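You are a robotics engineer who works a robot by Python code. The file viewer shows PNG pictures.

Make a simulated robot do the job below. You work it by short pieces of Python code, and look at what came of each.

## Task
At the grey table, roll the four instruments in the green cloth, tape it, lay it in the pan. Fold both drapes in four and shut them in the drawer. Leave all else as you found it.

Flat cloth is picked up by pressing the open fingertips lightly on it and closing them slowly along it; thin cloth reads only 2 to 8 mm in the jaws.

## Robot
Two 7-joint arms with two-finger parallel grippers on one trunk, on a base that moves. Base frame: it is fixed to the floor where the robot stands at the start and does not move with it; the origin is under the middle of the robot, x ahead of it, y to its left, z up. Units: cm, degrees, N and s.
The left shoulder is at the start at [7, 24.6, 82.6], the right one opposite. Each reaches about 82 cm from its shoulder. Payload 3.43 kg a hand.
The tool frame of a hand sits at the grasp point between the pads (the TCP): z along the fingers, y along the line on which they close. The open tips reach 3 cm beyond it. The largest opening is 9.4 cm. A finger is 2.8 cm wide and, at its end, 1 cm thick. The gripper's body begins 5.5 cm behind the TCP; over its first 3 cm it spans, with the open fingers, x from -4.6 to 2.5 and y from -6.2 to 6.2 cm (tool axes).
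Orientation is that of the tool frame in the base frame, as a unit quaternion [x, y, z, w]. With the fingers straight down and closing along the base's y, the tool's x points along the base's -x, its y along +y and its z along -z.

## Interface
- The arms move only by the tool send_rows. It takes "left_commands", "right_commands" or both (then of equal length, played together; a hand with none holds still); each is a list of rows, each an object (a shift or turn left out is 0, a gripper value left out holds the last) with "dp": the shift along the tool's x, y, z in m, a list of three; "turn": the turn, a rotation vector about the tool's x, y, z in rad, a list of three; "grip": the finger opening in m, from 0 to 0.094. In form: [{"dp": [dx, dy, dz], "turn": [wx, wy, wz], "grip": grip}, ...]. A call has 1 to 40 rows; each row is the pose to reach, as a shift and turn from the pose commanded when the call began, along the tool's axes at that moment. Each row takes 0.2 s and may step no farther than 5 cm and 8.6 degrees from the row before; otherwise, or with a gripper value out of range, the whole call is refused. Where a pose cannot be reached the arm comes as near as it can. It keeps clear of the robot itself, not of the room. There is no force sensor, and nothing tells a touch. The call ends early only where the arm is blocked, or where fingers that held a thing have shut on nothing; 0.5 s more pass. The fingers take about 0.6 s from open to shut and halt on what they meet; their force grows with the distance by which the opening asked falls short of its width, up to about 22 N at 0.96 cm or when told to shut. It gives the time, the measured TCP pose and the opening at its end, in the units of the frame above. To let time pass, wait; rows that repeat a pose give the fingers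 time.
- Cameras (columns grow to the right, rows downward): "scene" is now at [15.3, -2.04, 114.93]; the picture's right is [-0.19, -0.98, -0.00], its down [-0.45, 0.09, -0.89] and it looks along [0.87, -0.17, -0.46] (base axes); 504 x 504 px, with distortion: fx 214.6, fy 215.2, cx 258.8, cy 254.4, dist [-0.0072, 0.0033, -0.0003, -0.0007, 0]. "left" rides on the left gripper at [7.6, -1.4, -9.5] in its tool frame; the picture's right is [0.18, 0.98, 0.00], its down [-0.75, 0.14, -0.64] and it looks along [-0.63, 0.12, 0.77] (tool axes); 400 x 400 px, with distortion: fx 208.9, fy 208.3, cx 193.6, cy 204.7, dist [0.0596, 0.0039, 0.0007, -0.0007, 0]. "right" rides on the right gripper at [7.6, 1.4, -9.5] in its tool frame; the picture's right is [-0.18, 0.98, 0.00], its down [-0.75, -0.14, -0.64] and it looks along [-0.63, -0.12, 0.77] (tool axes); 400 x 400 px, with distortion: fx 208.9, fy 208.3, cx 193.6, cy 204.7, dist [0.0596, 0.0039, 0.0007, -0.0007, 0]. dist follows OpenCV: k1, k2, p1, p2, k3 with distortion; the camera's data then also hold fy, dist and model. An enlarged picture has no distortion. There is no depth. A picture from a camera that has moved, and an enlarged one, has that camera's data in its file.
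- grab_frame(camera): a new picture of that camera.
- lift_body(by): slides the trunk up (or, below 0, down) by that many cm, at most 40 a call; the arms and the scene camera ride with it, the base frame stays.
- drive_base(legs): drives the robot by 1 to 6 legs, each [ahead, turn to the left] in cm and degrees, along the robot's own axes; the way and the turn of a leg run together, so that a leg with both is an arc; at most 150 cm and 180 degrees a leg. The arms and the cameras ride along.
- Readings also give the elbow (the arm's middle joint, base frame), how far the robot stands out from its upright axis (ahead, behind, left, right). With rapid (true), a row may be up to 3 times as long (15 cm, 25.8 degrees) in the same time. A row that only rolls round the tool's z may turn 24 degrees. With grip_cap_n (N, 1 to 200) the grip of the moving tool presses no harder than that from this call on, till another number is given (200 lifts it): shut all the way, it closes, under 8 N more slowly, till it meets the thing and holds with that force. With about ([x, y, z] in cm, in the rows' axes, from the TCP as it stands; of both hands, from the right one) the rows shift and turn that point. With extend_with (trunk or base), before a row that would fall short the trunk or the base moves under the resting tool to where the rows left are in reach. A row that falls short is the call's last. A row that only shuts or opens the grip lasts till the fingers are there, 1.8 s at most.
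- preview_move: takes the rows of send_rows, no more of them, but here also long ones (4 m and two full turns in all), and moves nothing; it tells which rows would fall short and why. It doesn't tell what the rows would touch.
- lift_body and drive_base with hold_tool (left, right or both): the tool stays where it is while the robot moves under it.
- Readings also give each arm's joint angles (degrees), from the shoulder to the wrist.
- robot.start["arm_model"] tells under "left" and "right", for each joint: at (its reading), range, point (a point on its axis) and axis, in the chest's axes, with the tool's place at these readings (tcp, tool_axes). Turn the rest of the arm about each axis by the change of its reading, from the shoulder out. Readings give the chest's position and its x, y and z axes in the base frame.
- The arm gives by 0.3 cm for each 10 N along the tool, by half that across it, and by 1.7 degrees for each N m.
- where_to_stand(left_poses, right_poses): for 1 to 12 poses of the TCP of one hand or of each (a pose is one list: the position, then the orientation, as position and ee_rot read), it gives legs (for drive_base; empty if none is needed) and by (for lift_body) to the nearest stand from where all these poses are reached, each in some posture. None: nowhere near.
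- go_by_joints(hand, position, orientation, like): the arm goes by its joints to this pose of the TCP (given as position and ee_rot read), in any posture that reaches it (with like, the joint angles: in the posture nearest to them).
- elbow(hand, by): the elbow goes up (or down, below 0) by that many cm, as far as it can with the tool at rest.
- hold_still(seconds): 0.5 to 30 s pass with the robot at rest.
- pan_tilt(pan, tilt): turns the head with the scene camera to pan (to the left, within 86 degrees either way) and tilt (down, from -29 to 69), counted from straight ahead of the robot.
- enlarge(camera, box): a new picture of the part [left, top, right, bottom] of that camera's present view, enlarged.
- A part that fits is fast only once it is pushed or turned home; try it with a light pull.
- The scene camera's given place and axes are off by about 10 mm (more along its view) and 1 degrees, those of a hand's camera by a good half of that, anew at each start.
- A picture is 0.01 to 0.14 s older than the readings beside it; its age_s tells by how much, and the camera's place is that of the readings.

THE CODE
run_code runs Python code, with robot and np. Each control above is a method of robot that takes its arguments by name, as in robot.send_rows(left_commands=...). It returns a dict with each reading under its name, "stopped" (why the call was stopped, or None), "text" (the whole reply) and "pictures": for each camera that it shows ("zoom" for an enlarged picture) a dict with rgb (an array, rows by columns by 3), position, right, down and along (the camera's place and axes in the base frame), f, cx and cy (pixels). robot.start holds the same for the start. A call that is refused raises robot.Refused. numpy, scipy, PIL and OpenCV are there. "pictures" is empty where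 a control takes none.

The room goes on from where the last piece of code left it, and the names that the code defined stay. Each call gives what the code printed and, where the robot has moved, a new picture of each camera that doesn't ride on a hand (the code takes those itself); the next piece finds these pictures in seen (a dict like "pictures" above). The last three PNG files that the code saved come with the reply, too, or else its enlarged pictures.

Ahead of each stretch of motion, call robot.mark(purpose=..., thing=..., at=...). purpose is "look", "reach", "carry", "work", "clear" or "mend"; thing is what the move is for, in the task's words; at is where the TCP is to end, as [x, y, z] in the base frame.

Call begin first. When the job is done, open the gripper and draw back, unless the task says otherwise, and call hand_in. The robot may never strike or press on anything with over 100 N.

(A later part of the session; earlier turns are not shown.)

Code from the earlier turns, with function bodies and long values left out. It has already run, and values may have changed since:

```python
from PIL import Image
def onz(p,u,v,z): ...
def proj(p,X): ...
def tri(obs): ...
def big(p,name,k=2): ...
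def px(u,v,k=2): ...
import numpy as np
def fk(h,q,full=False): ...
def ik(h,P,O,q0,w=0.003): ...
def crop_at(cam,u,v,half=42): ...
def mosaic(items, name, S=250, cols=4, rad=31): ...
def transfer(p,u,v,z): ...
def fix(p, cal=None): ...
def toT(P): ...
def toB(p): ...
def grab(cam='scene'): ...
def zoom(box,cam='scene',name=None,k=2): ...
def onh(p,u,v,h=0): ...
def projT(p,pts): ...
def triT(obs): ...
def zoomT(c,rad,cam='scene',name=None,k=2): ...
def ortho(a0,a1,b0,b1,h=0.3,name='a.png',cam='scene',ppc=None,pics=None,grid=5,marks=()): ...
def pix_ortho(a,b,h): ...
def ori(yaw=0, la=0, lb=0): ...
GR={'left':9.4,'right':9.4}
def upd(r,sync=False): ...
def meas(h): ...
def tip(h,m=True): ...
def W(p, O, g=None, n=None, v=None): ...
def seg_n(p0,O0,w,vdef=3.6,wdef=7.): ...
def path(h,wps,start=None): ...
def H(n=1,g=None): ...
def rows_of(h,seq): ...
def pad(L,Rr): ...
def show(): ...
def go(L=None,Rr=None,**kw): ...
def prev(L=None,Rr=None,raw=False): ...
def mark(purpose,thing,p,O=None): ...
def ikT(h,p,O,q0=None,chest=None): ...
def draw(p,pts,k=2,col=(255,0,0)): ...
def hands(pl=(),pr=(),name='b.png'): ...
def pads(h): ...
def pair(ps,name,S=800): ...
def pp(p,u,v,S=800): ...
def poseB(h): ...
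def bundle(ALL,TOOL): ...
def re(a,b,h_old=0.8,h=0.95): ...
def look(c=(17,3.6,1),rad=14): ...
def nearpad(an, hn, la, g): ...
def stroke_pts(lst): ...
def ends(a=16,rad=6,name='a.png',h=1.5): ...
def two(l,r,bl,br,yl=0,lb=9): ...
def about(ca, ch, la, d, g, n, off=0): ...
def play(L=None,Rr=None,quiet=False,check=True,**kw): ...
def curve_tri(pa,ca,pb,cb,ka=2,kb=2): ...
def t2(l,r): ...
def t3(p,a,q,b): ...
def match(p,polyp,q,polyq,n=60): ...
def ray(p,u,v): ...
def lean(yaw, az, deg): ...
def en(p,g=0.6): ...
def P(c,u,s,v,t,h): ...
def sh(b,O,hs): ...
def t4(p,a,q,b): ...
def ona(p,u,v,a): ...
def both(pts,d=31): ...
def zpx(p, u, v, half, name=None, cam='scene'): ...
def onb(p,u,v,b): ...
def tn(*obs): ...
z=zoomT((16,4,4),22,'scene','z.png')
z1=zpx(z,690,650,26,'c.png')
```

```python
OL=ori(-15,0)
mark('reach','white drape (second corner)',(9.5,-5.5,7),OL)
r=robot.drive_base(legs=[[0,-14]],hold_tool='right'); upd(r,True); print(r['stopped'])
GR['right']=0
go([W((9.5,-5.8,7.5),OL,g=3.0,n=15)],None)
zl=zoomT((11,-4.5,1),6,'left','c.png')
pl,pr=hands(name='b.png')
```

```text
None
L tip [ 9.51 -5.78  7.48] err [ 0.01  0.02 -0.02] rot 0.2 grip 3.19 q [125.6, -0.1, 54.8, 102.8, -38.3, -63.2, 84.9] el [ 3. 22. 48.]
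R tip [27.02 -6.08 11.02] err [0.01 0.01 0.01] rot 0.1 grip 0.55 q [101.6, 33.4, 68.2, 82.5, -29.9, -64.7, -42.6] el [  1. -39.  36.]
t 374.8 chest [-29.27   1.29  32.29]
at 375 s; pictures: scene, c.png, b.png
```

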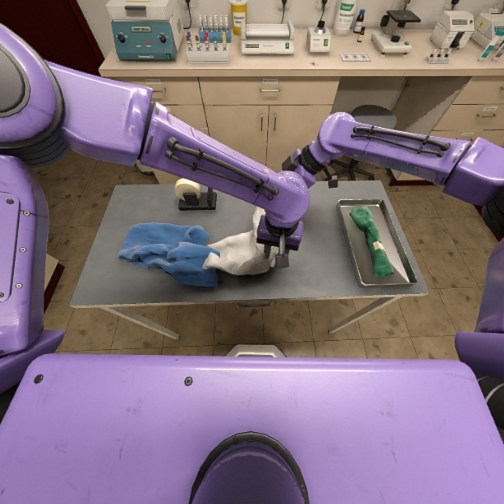

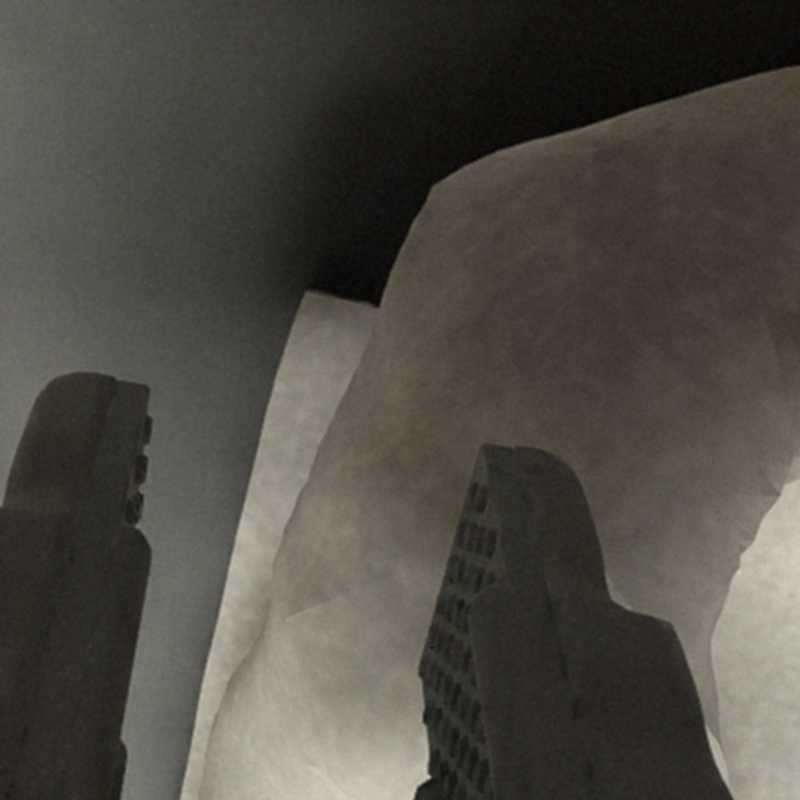

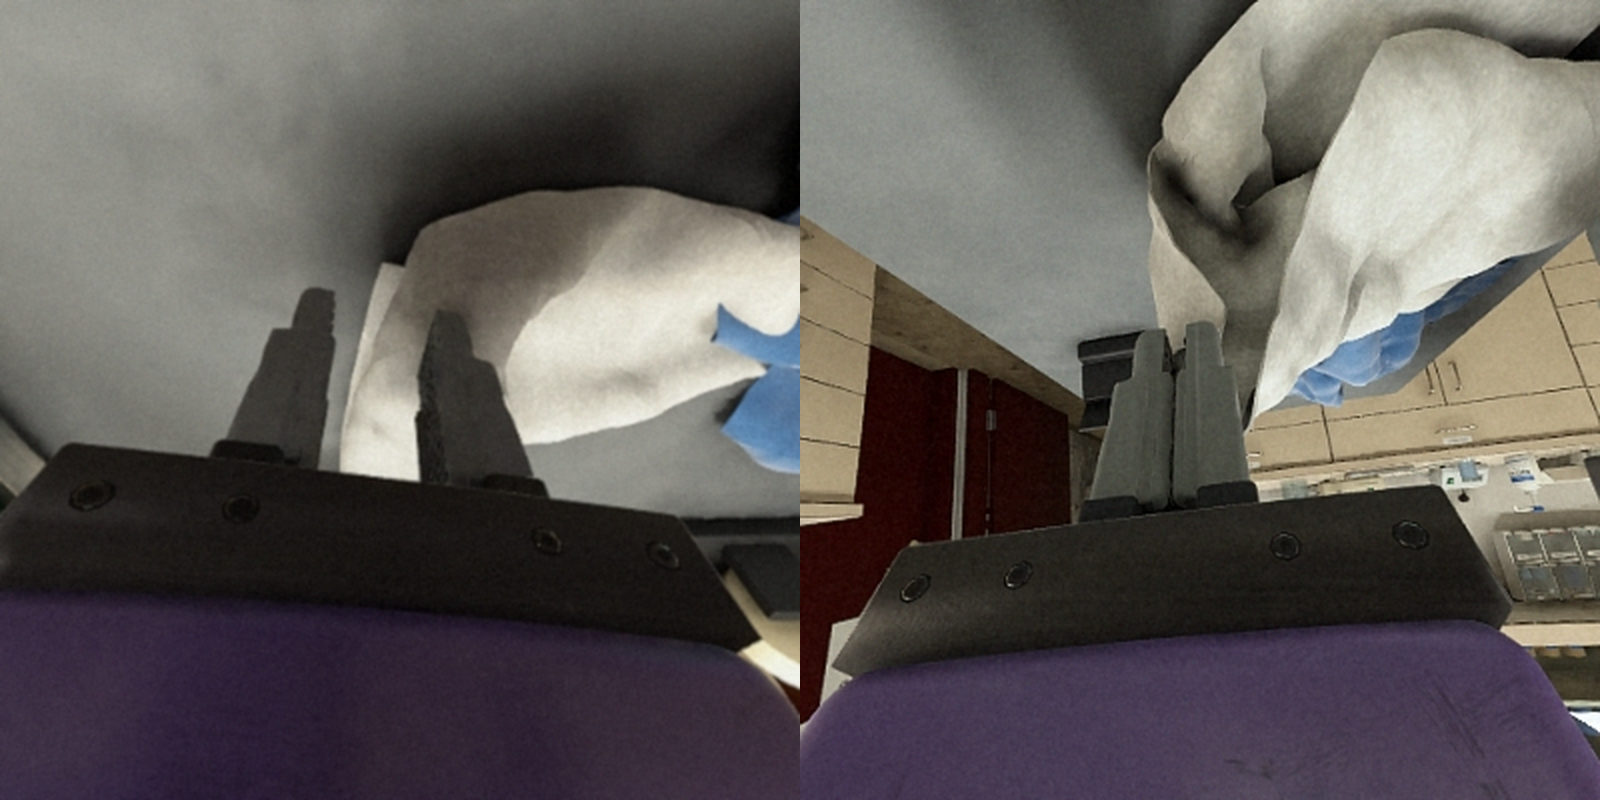

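```python
print('corner',t3(z1,(512,696),zl,(305,291)))
print('bulge kink',t3(z1,(400,740),zl,(433,186)),'crease',t3(z1,(635,408),zl,(275,622)))
for uv in [(305,291),(262,420),(225,590),(180,800),(378,303)]: print(uv,onh(zl,*px(*uv),0.15))
for uv in [(382,300),(320,450),(275,600)]: print(uv,[onh(zl,*px(*uv),h) for h in (1.5,3)])
```

```text
corner (array([ 9.85, -5.82, -0.24]), [0.04, 0.04])
bulge kink (array([ 7.86, -3.98,  1.76]), [0.03, 0.03]) crease (array([12.87, -6.46,  3.97]), [0.04, 0.04])
(305, 291) [ 9.68 -5.83  0.15]
(262, 420) [11.66 -6.67  0.15]
(225, 590) [14.71 -7.62  0.15]
(180, 800) [19.37 -9.06  0.15]
(378, 303) [ 9.94 -4.77  0.15]
(382, 300) [array([ 9.38, -4.72,  1.5 ]), array([ 8.8 , -4.75,  3.  ])]
(320, 450) [array([11.56, -5.75,  1.5 ]), array([10.81, -5.69,  3.  ])]
(275, 600) [array([14.12, -6.67,  1.5 ]), array([13.16, -6.54,  3.  ])]
at 375 s; pictures: none, as the robot has not moved
```

```python
e1=np.array([0.94,-0.342]);e2=np.array([0.342,0.94]);C=np.array([9.7,-5.82])
OL=lean(-20,250,3)
l=[W(P(C,e1,0.8,e2,-2.8,4),OL,g=2.8,n=3),W(P(C,e1,0.8,e2,-2.6,0.5),OL,n=4),W(P(C,e1,0.8,e2,0.9,0.45),OL,n=5),W(P(C,e1,0.8,e2,0.9,-0.26),OL,n=2),W(P(C,e1,0.8,e2,1.3,-0.26),OL,g=0,n=8),H(2)]
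try: go(l,None,grip_cap_n=200)
except RuntimeError as e: print(e)
zl=zoomT(tip('left'),5,'left'); zs=zoomT((10,-5,1),7,'right'); pair([en(zl),zs],'c.png')
```

```text
L tip [10.89 -4.96  0.1 ] err [-0.01 -0.09  0.36] rot 0.3 grip 0.22 q [116.8, -5.1, 48.7, 97.5, -46.3, -58.8, 80.7] el [ 5. 19. 43.]
R tip [26.95 -6.1  11.06] err [-0.07 -0.    0.05] rot 0.1 grip 0.55 q [101.6, 33.4, 68.2, 82.5, -29.9, -64.7, -42.5] el [  1. -39.  36.]
t 381.1 chest [-29.36   1.27  32.27]
at 381 s; pictures: scene, c.png
```

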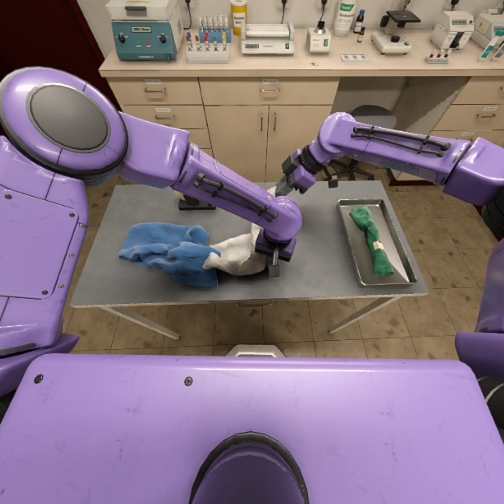

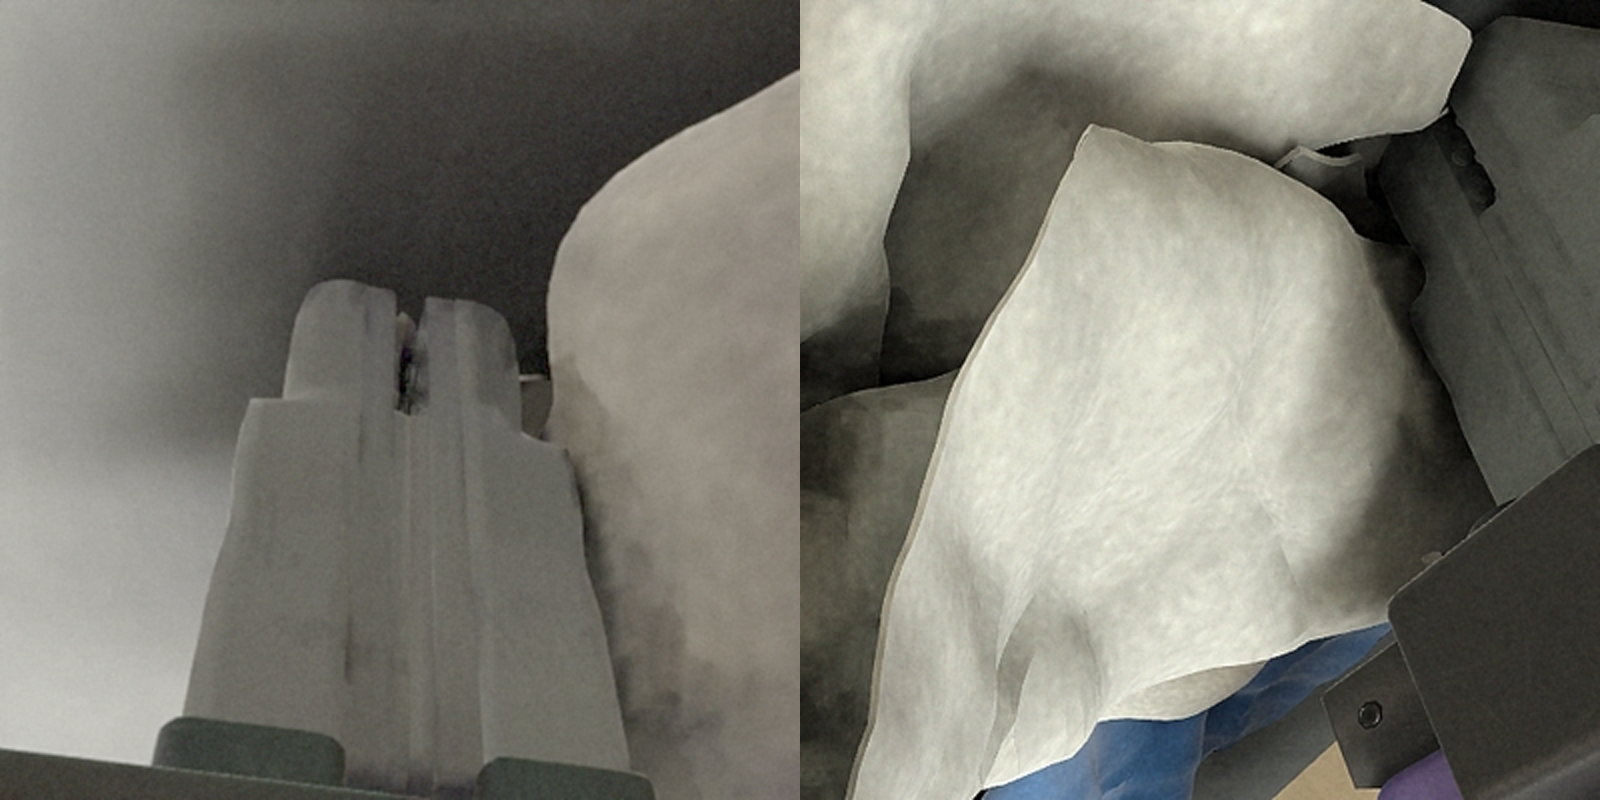

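```python
OL=ori(0,0,10); OR=ori(0,12,0)
mark('carry','white drape',(3,-7,31),OL)
l=[W((9,-8,2.5),ori(-20,0),n=4),W((5,-10,12),ori(-10,0,8),n=5),W((3,-7,31),OL,n=8)]
r=[W((27,-7,12),ori(70,0,-28),n=4),W((28,-9,17),ori(40,5,-15),n=5),W((28.5,-7,31),OR,n=8)]
go(l,r)
p=grab('scene'); Image.fromarray(p['rgb'][40:360,100:420]).resize((1120,1120),Image.LANCZOS).save('a.png')
pl,pr=hands(name='b.png')
```

```text
L tip [ 2.95 -6.98 31.04] err [-0.05  0.02  0.04] rot 0.2 grip 0.22 q [149.2, 14.5, 71.6, 105.8, -8.7, -82.2, 101.7] el [-5. 29. 56.]
R tip [28.5  -6.99 31.01] err [-0.    0.01  0.01] rot 0.3 grip 0.55 q [119.5, -10.3, 42.5, 22.7, 29.9, -144.2, 80.7] el [  2. -18.  44.]
t 385.1 chest [-29.27   1.29  32.25]
at 386 s; pictures: scene, a.png, b.png
```

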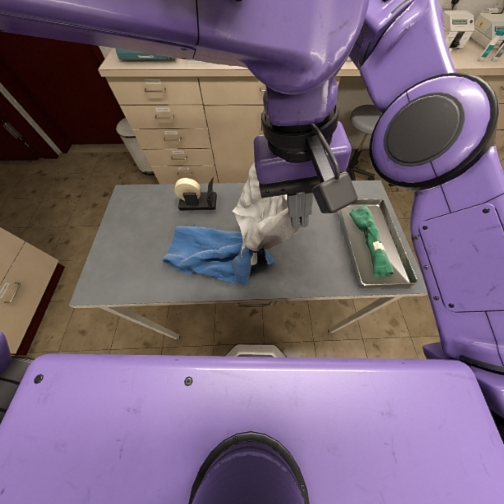

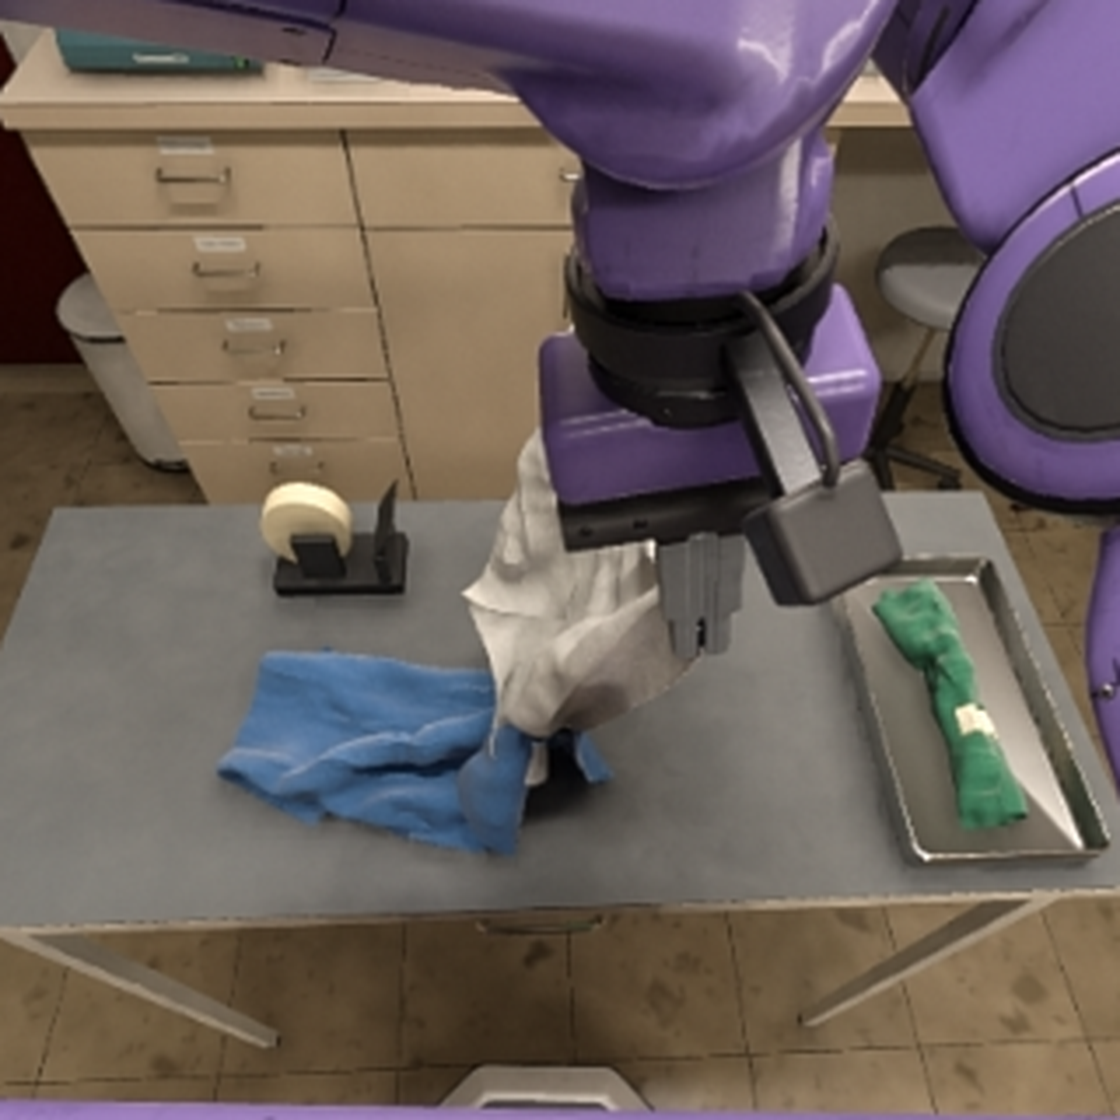

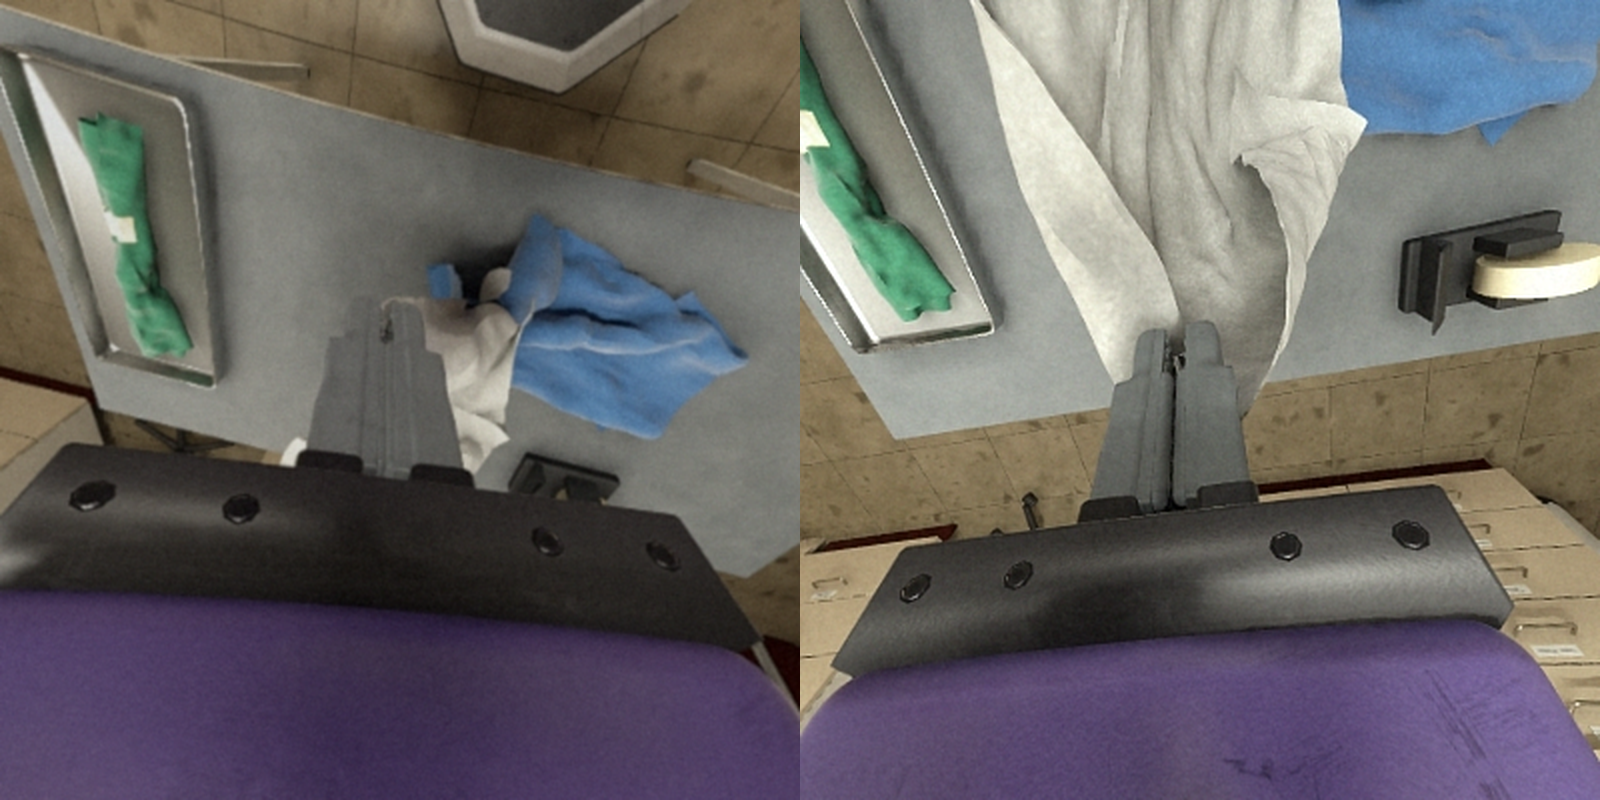

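```python
p=grab('scene')
print(tn((p,100+465/3.5,40+595/3.5),(pr,*px(567,122))))
zr=zoom([190,10,310,130],'right'); zs=zoom([215,160,315,260],'scene'); pair([zs,zr],'c.png')
zl=zoom([190,95,310,215],'left','a.png')
```

```text
(array([21.92,  5.34, 11.51]), [0.01, 0.01])
at 386 s; pictures: c.png, a.png
```

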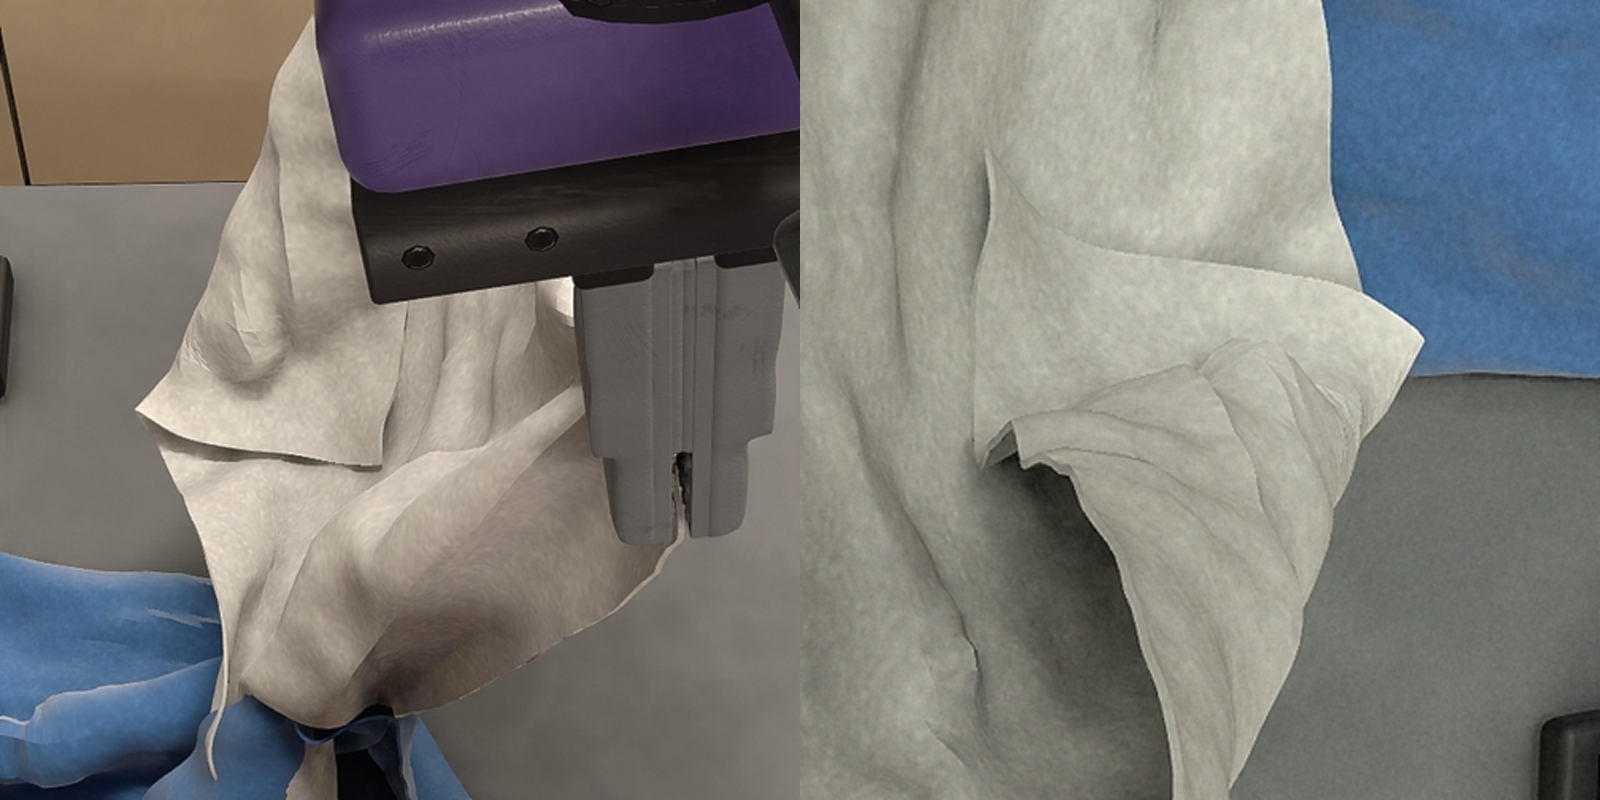

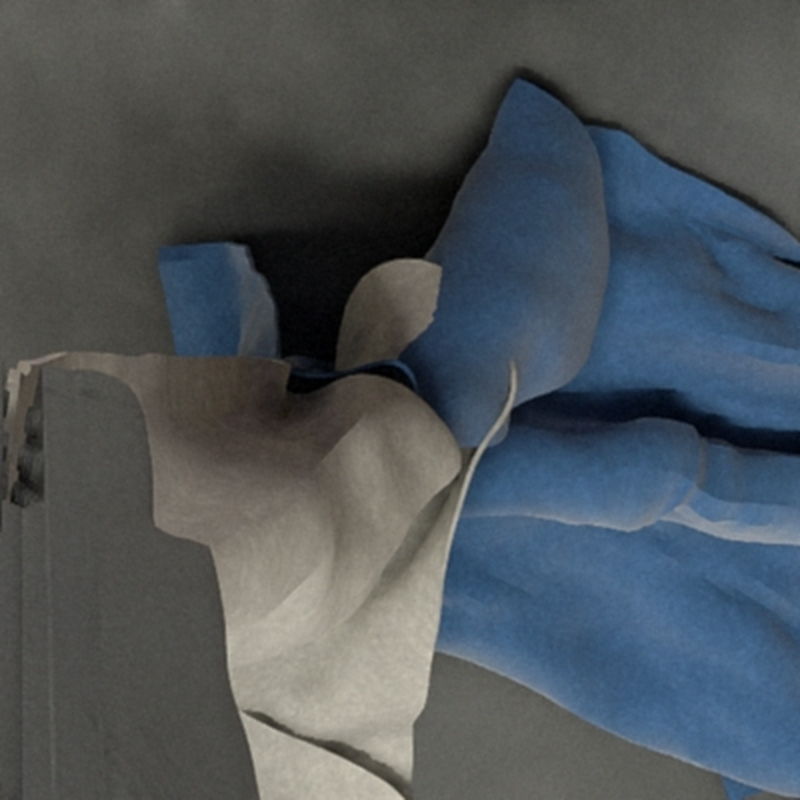

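```python
for hh in (54,60):
  for dl,dr in ((35,35),(50,50)):
    OL=lean(-55,125,dl); OR=lean(-50,-55,dr)
    l=[W((6,9,42),lean(-30,125,dl/2),n=8),W((8,18,hh),OL,n=8)]
    r=[W((24,-8,42),lean(-25,-55,dr/2),n=8),W((23,-3.5,hh-3),OR,n=8)]
    print(hh,dl,dr); prev(l,r); print(ikT('left',(8,18,hh),OL),ikT('right',(23,-3.5,hh-3),OR))
```

```text
54 35 35
16 rows: right hand would fall short: row 11, 12, 13, 14, 15, 16 (row 11: joint 6 at its end (1 is at the shoulder); short by 0.6 cm and 2.0 degrees; no clear posture reaches the last pose from here; it does with the base 10.0 cm ahead and 0.0 to the left; it does with the tool turned by [10.0, -23.0, -17.0] degrees about the base axes; with extend_with the robot looks for a place from which the rows are in reach)
(array([ 151.97,   58.09,   88.68,   97.27,   -1.84, -121.13,   42.11]), np.float64(0.0015699546574138178), array([-11.34,  48.06,  47.95])) (array([ 131.89,   -2.34,   51.77,   19.82,   74.02, -164.  ,  166.51]), np.float64(2.667138231647332), array([ -0.75, -21.35,  50.15]))
54 50 50
16 rows: right hand would fall short: row 11, 12, 13, 14, 15, 16 (row 11: joint 6 at its end (1 is at the shoulder); short by 0.7 cm and 3.0 degrees; the last pose is in reach with the trunk moved by 5.0 cm; with extend_with the robot looks for a place from which the rows are in reach)
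(array([ 149.69,   68.54,   90.84,  105.8 ,  -10.37, -103.21,   26.85]), np.float64(0.0022006854355528962), array([-12.92,  51.  ,  43.8 ])) (array([ 127.67,   -0.78,   48.51,   16.86,   86.95, -162.17,  172.  ]), np.float64(1.414218194096644), array([  0.6 , -22.32,  48.39]))
60 35 35
16 rows: right hand would fall short: row 10, 11, 12, 13, 14, 15, 16 (row 10: joint 6 at its end (1 is at the shoulder); short by 0.8 cm and 2.0 degrees; no clear posture reaches the last pose from here; it does with the base 30.0 cm ahead and 0.0 to the left; with extend_with the robot looks for a place from which the rows are in reach)
(array([ 155.03,   48.91,   88.81,   81.83,    6.15, -131.52,   46.17]), np.float64(0.0018814361256078533), array([-10.91,  44.9 ,  51.5 ])) (array([ 135.8 ,   -1.09,   54.74,   19.82,   74.18, -164.  ,  170.3 ]), np.float64(5.915310577849892), array([ -2.09, -21.82,  51.79]))
60 50 50
16 rows: right hand would fall short: row 10, 11, 12, 13, 14, 15, 16 (row 10: joint 6 at its end (1 is at the shoulder); short by 1.1 cm and 3.0 degrees; no clear posture reaches the last pose from here; it does with the base 30.0 cm ahead and 0.0 to the left; with extend_with the robot looks for a place from which the rows are in reach)
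(array([ 150.29,   59.38,   94.8 ,   91.92,   -5.41, -112.3 ,   31.44]), np.float64(0.0017878161923567243), array([-11.4 ,  48.46,  47.4 ])) (array([ 133.02,    0.25,   45.77,   18.36,   89.17, -158.62,  172.  ]), np.float64(4.434841894755024), array([ -0.93, -22.85,  50.52]))
at 386 s; pictures: scene
```

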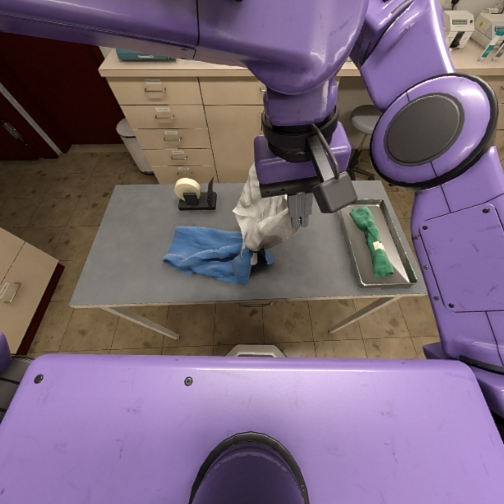

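```python
for hh in (60,64):
  for yr in (-20,-45):
    OL=lean(-80,100,45); OR=lean(yr,-100,58)
    l=[W((6,8,42),lean(-35,110,25),n=8),W((12,19,hh),OL,n=9)]
    r=[W((22,-10,40),lean(yr/2,-90,28),n=8),W((15,-6,hh-3),OR,n=9)]
    print(hh,yr); prev(l,r); print(ikT('left',(12,19,hh),OL)[0],ikT('right',(15,-6,hh-3),OR)[0])
```

```text
60 -20
17 rows: every row is in reach
[ 139.61   49.93   98.43   72.39   11.25 -130.2    21.28] [160.82  34.72  50.59  80.21  30.41 -85.72  71.33]
60 -45
17 rows: every row is in reach
[ 139.61   49.93   98.43   72.39   11.25 -130.2    21.28] [166.59  29.91  40.22  80.22  40.78 -87.11  90.69]
64 -20
17 rows: every row is in reach
[ 142.93   42.21   98.22   59.38   18.15 -140.26   27.3 ] [160.18  30.17  51.93  70.18  34.96 -93.37  76.7 ]
64 -45
17 rows: every row is in reach
[ 142.93   42.21   98.22   59.38   18.15 -140.26   27.3 ] [164.2   26.98  43.87  70.19  42.77 -94.38  97.95]
at 386 s; pictures: scene
```

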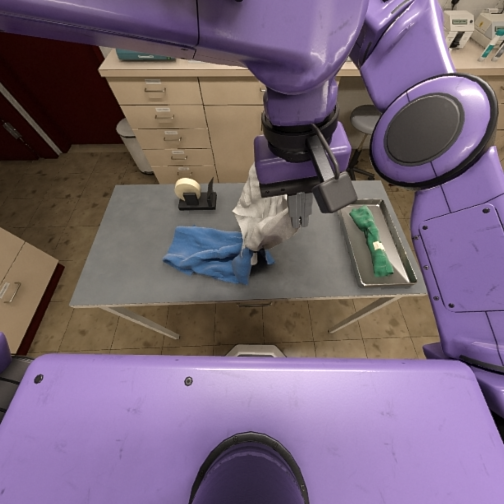

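```python
OL=lean(-80,100,45); OR=lean(-45,-100,58)
mark('mend','white and blue drapes (untwist the joint)',(12,19,63),OL)
l=[W((6,8,42),lean(-35,110,25),n=8),W((12,19,63),OL,n=9)]
r=[W((22,-10,40),lean(-22,-90,28),n=8),W((15,-7,61),OR,n=9)]
go(l,r)
robot.hold_still(seconds=1.0)
z=zoom([110,0,380,270],'scene','z.png')
pl,pr=hands(name='b.png')
```

```text
L tip [11.99 18.96 62.94] err [-0.01 -0.04 -0.06] rot 0.2 grip 0.2 q [144.1, 44.5, 94.9, 63.1, 17.0, -136.1, 23.7] el [-7. 43. 51.]
R tip [14.99 -7.06 60.95] err [-0.01 -0.06 -0.05] rot 0.3 grip 0.55 q [160.2, 31.3, 51.7, 70.3, 35.2, -94.6, 101.8] el [-14. -37.  56.]
t 391.0 chest [-29.25   1.27  32.23]
at 393 s; pictures: scene, z.png, b.png
```

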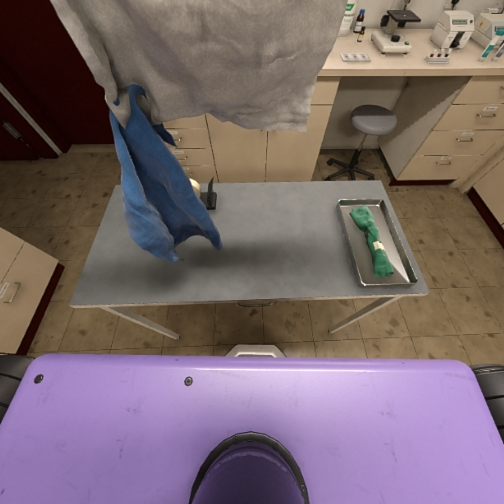

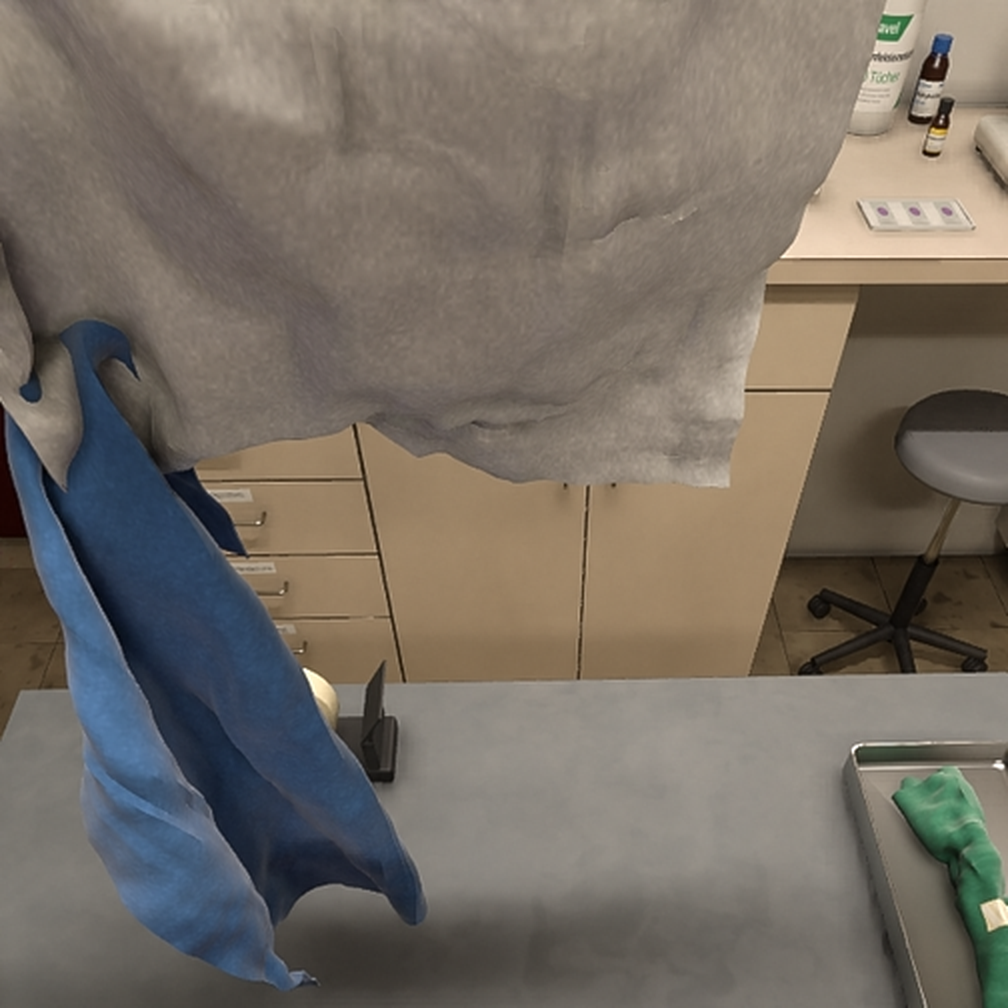

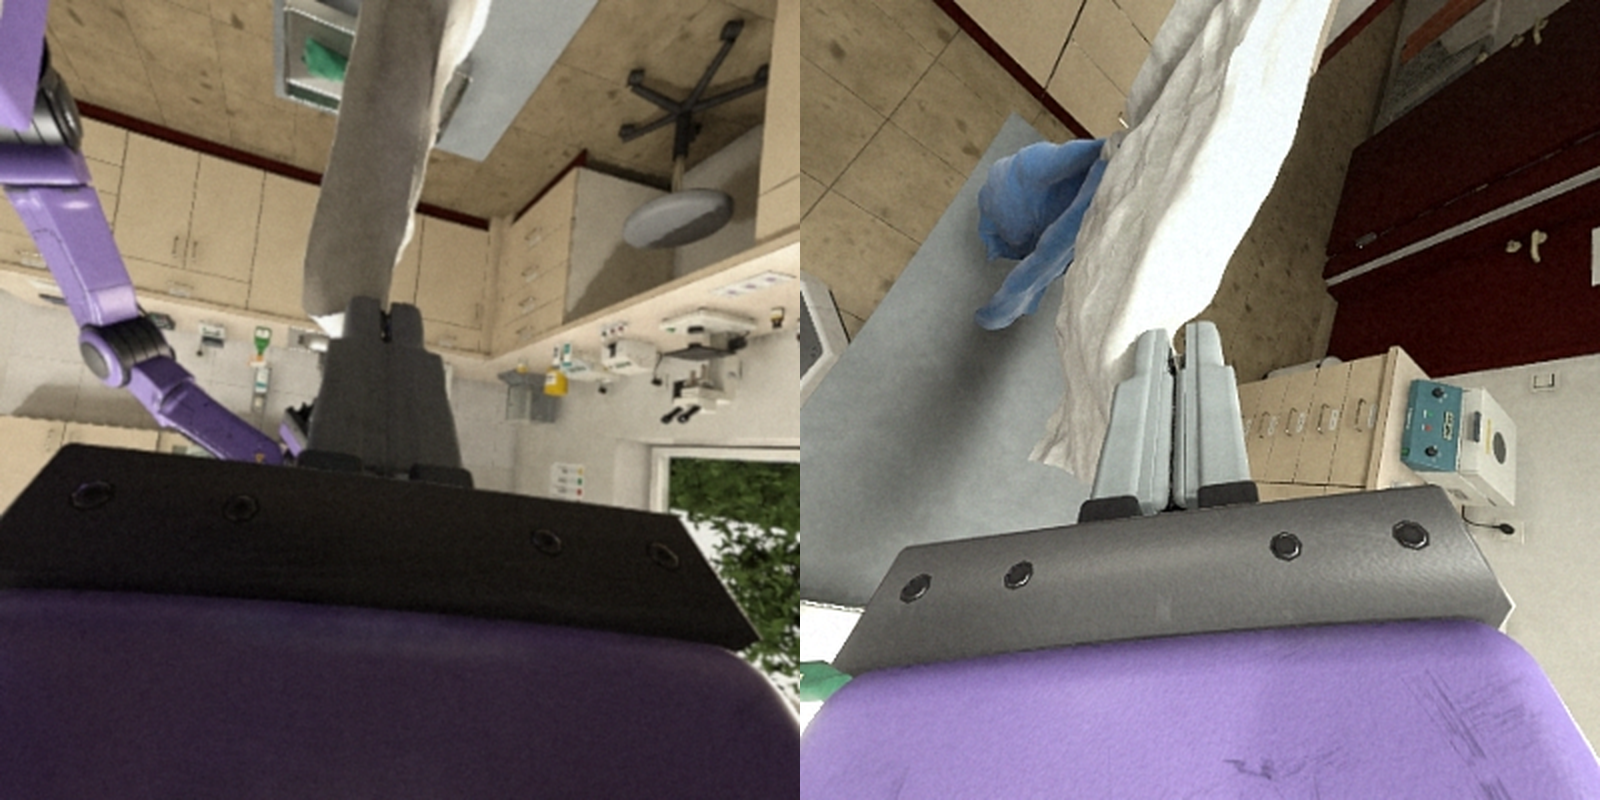

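```python
z1=zoom([90,70,180,160],'scene','z.png')
print('Wd',tn((z,*px(728,487)),(pr,*px(228,460))))
zr=zoom([75,40,185,170],'right') if 0 else zoom([70,40,200,170],'right','c.png')
z2=zoom([40,0,340,300],'scene','a.png')
```

```text
Wd (array([18.21, -9.4 , 35.84]), [0.17, 0.17])
at 394 s; pictures: z.png, c.png, a.png
```

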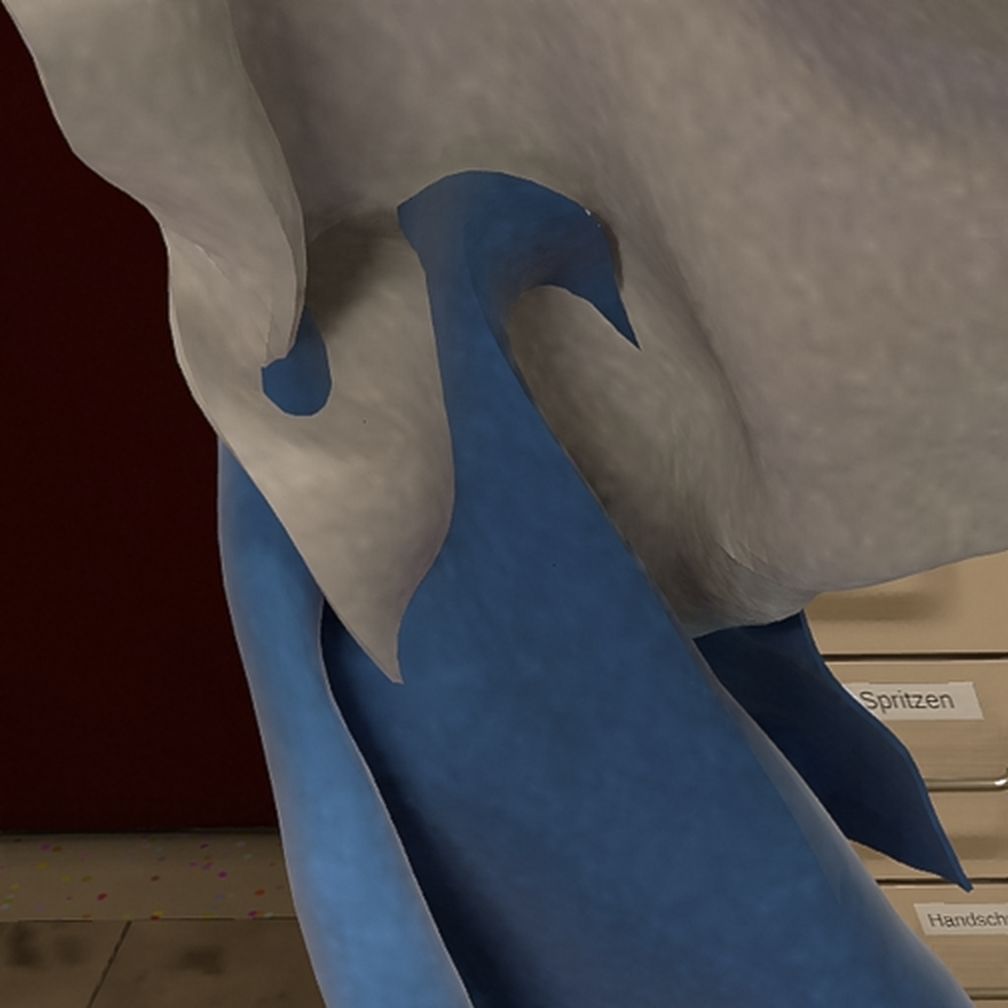

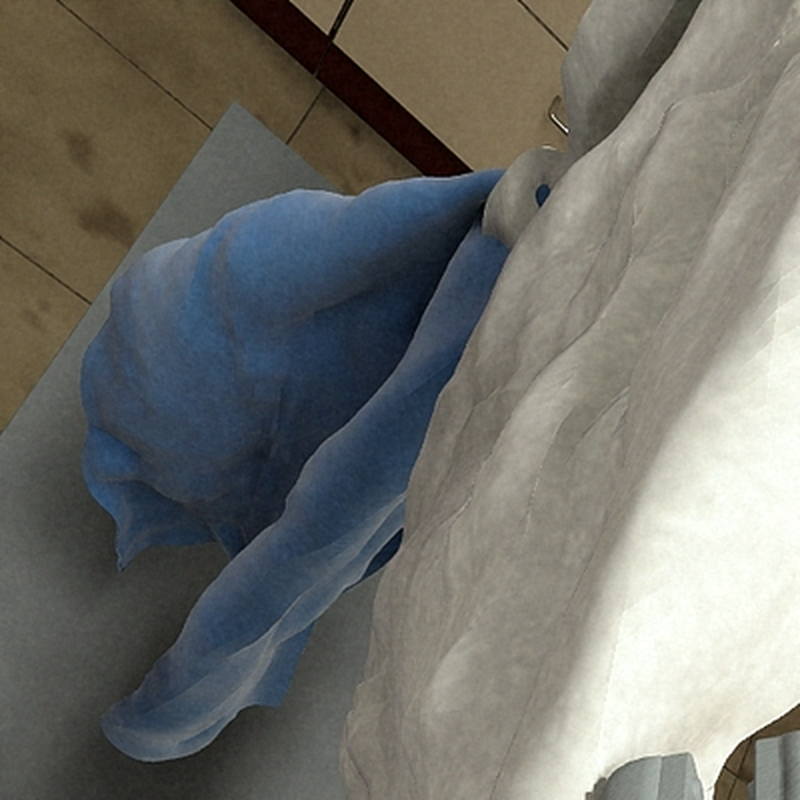

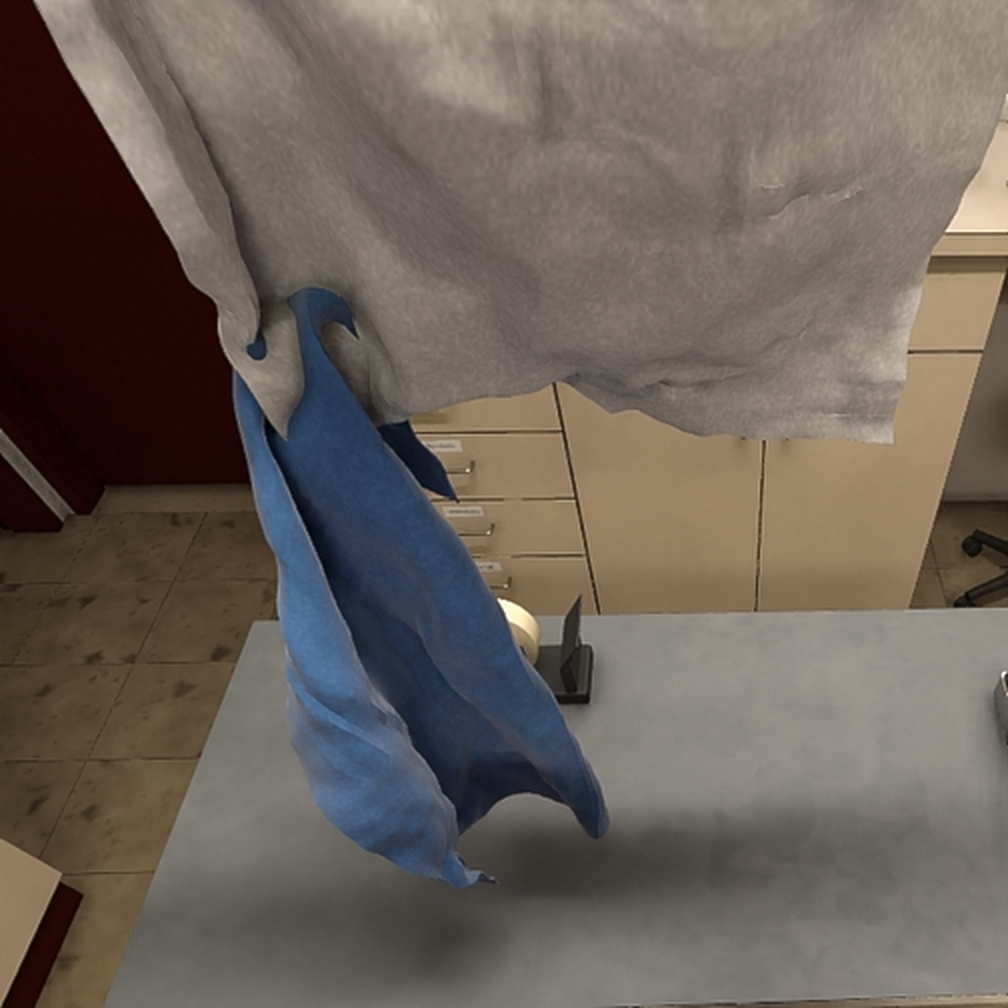

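```python
def Rn(az,d,y=-50): return lean(y,az,d)
l=[W((5,22,56),lean(-45,110,35),n=6),W((6,14,42),lean(-20,100,20),n=6),W((7.5,4,27),lean(0,90,12),n=6)]
r=[W((22,2,53),Rn(-110,55),n=6),W((30,3,41),Rn(-125,42),n=6),W((34.5,3,27),Rn(-130,30),n=6)]
l2=[W((7.5,-14,9),lean(0,90,20),n=9),W((7.5,-17,8),lean(0,90,22),n=3)]
r2=[W((34.5,-14,9),Rn(-130,12,-35),n=9),W((34.5,-17,8),Rn(-130,12,-35),n=3)]
prev(l+l2,r+r2)
for h,ws in (('left',l+l2),('right',r+r2)):
    for w in ws: print(h,ikT(h,w['p'],w['O'])[0] if isinstance(w,dict) else w)
```

```text
30 rows: every row is in reach
left [ 156.06   60.78   85.57   91.01   15.27 -133.75   60.33]
left [ 152.5    56.45   75.3   111.86   -0.12 -113.33   81.25]
left [150.71  33.65  58.41 119.2  -16.49 -78.26  89.38]
left [146.45 -18.07  42.65 104.88  14.54 -28.2   47.12]
left [143.43 -21.65  43.12 100.2   15.95 -26.67  46.52]
right [154.44  19.28  49.36  72.69  26.02 -72.84  88.75]
right [147.82   7.28  41.89  70.13  12.7  -61.98  83.99]
right [135.17  -3.35  34.92  63.6    7.1  -58.37  85.77]
right [119.52   8.03  28.6   66.37  -9.56 -59.96  68.93]
right [118.8   11.55  28.    67.21 -11.14 -59.12  66.21]
at 394 s; pictures: scene
```

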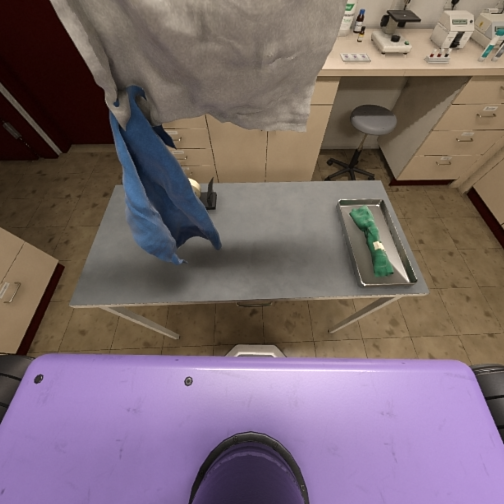

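```python
l=[W((9,23,56),lean(-45,110,35),n=6),W((9,15,42),lean(-20,100,20),n=6),W((7.5,5,28),lean(0,90,12),n=6)]
r=[W((25,3,53),Rn(-110,55),n=6),W((32,3,41),Rn(-125,42),n=6),W((34.5,3,28),Rn(-130,30),n=6)]
mark('carry','white drape',(7.5,-17,8),lean(0,90,22))
go(l,r)
p=grab('scene'); Image.fromarray(p['rgb'][60:340,80:360]).resize((1120,1120),Image.LANCZOS).save('a.png')
pl,pr=hands(name='b.png')
```

```text
L tip [ 7.52  4.97 28.  ] err [ 0.02 -0.03 -0.  ] rot 0.1 grip 0.22 q [142.2, 39.4, 68.1, 119.2, -20.3, -87.2, 97.6] el [-5. 41. 51.]
R tip [34.51  2.91 27.94] err [ 0.01 -0.09 -0.06] rot 0.3 grip 0.55 q [136.9, -4.8, 32.3, 63.1, 11.8, -59.2, 83.7] el [ -2. -21.  51.]
t 398.7 chest [-29.25   1.28  32.28]
at 399 s; pictures: scene, a.png, b.png
```

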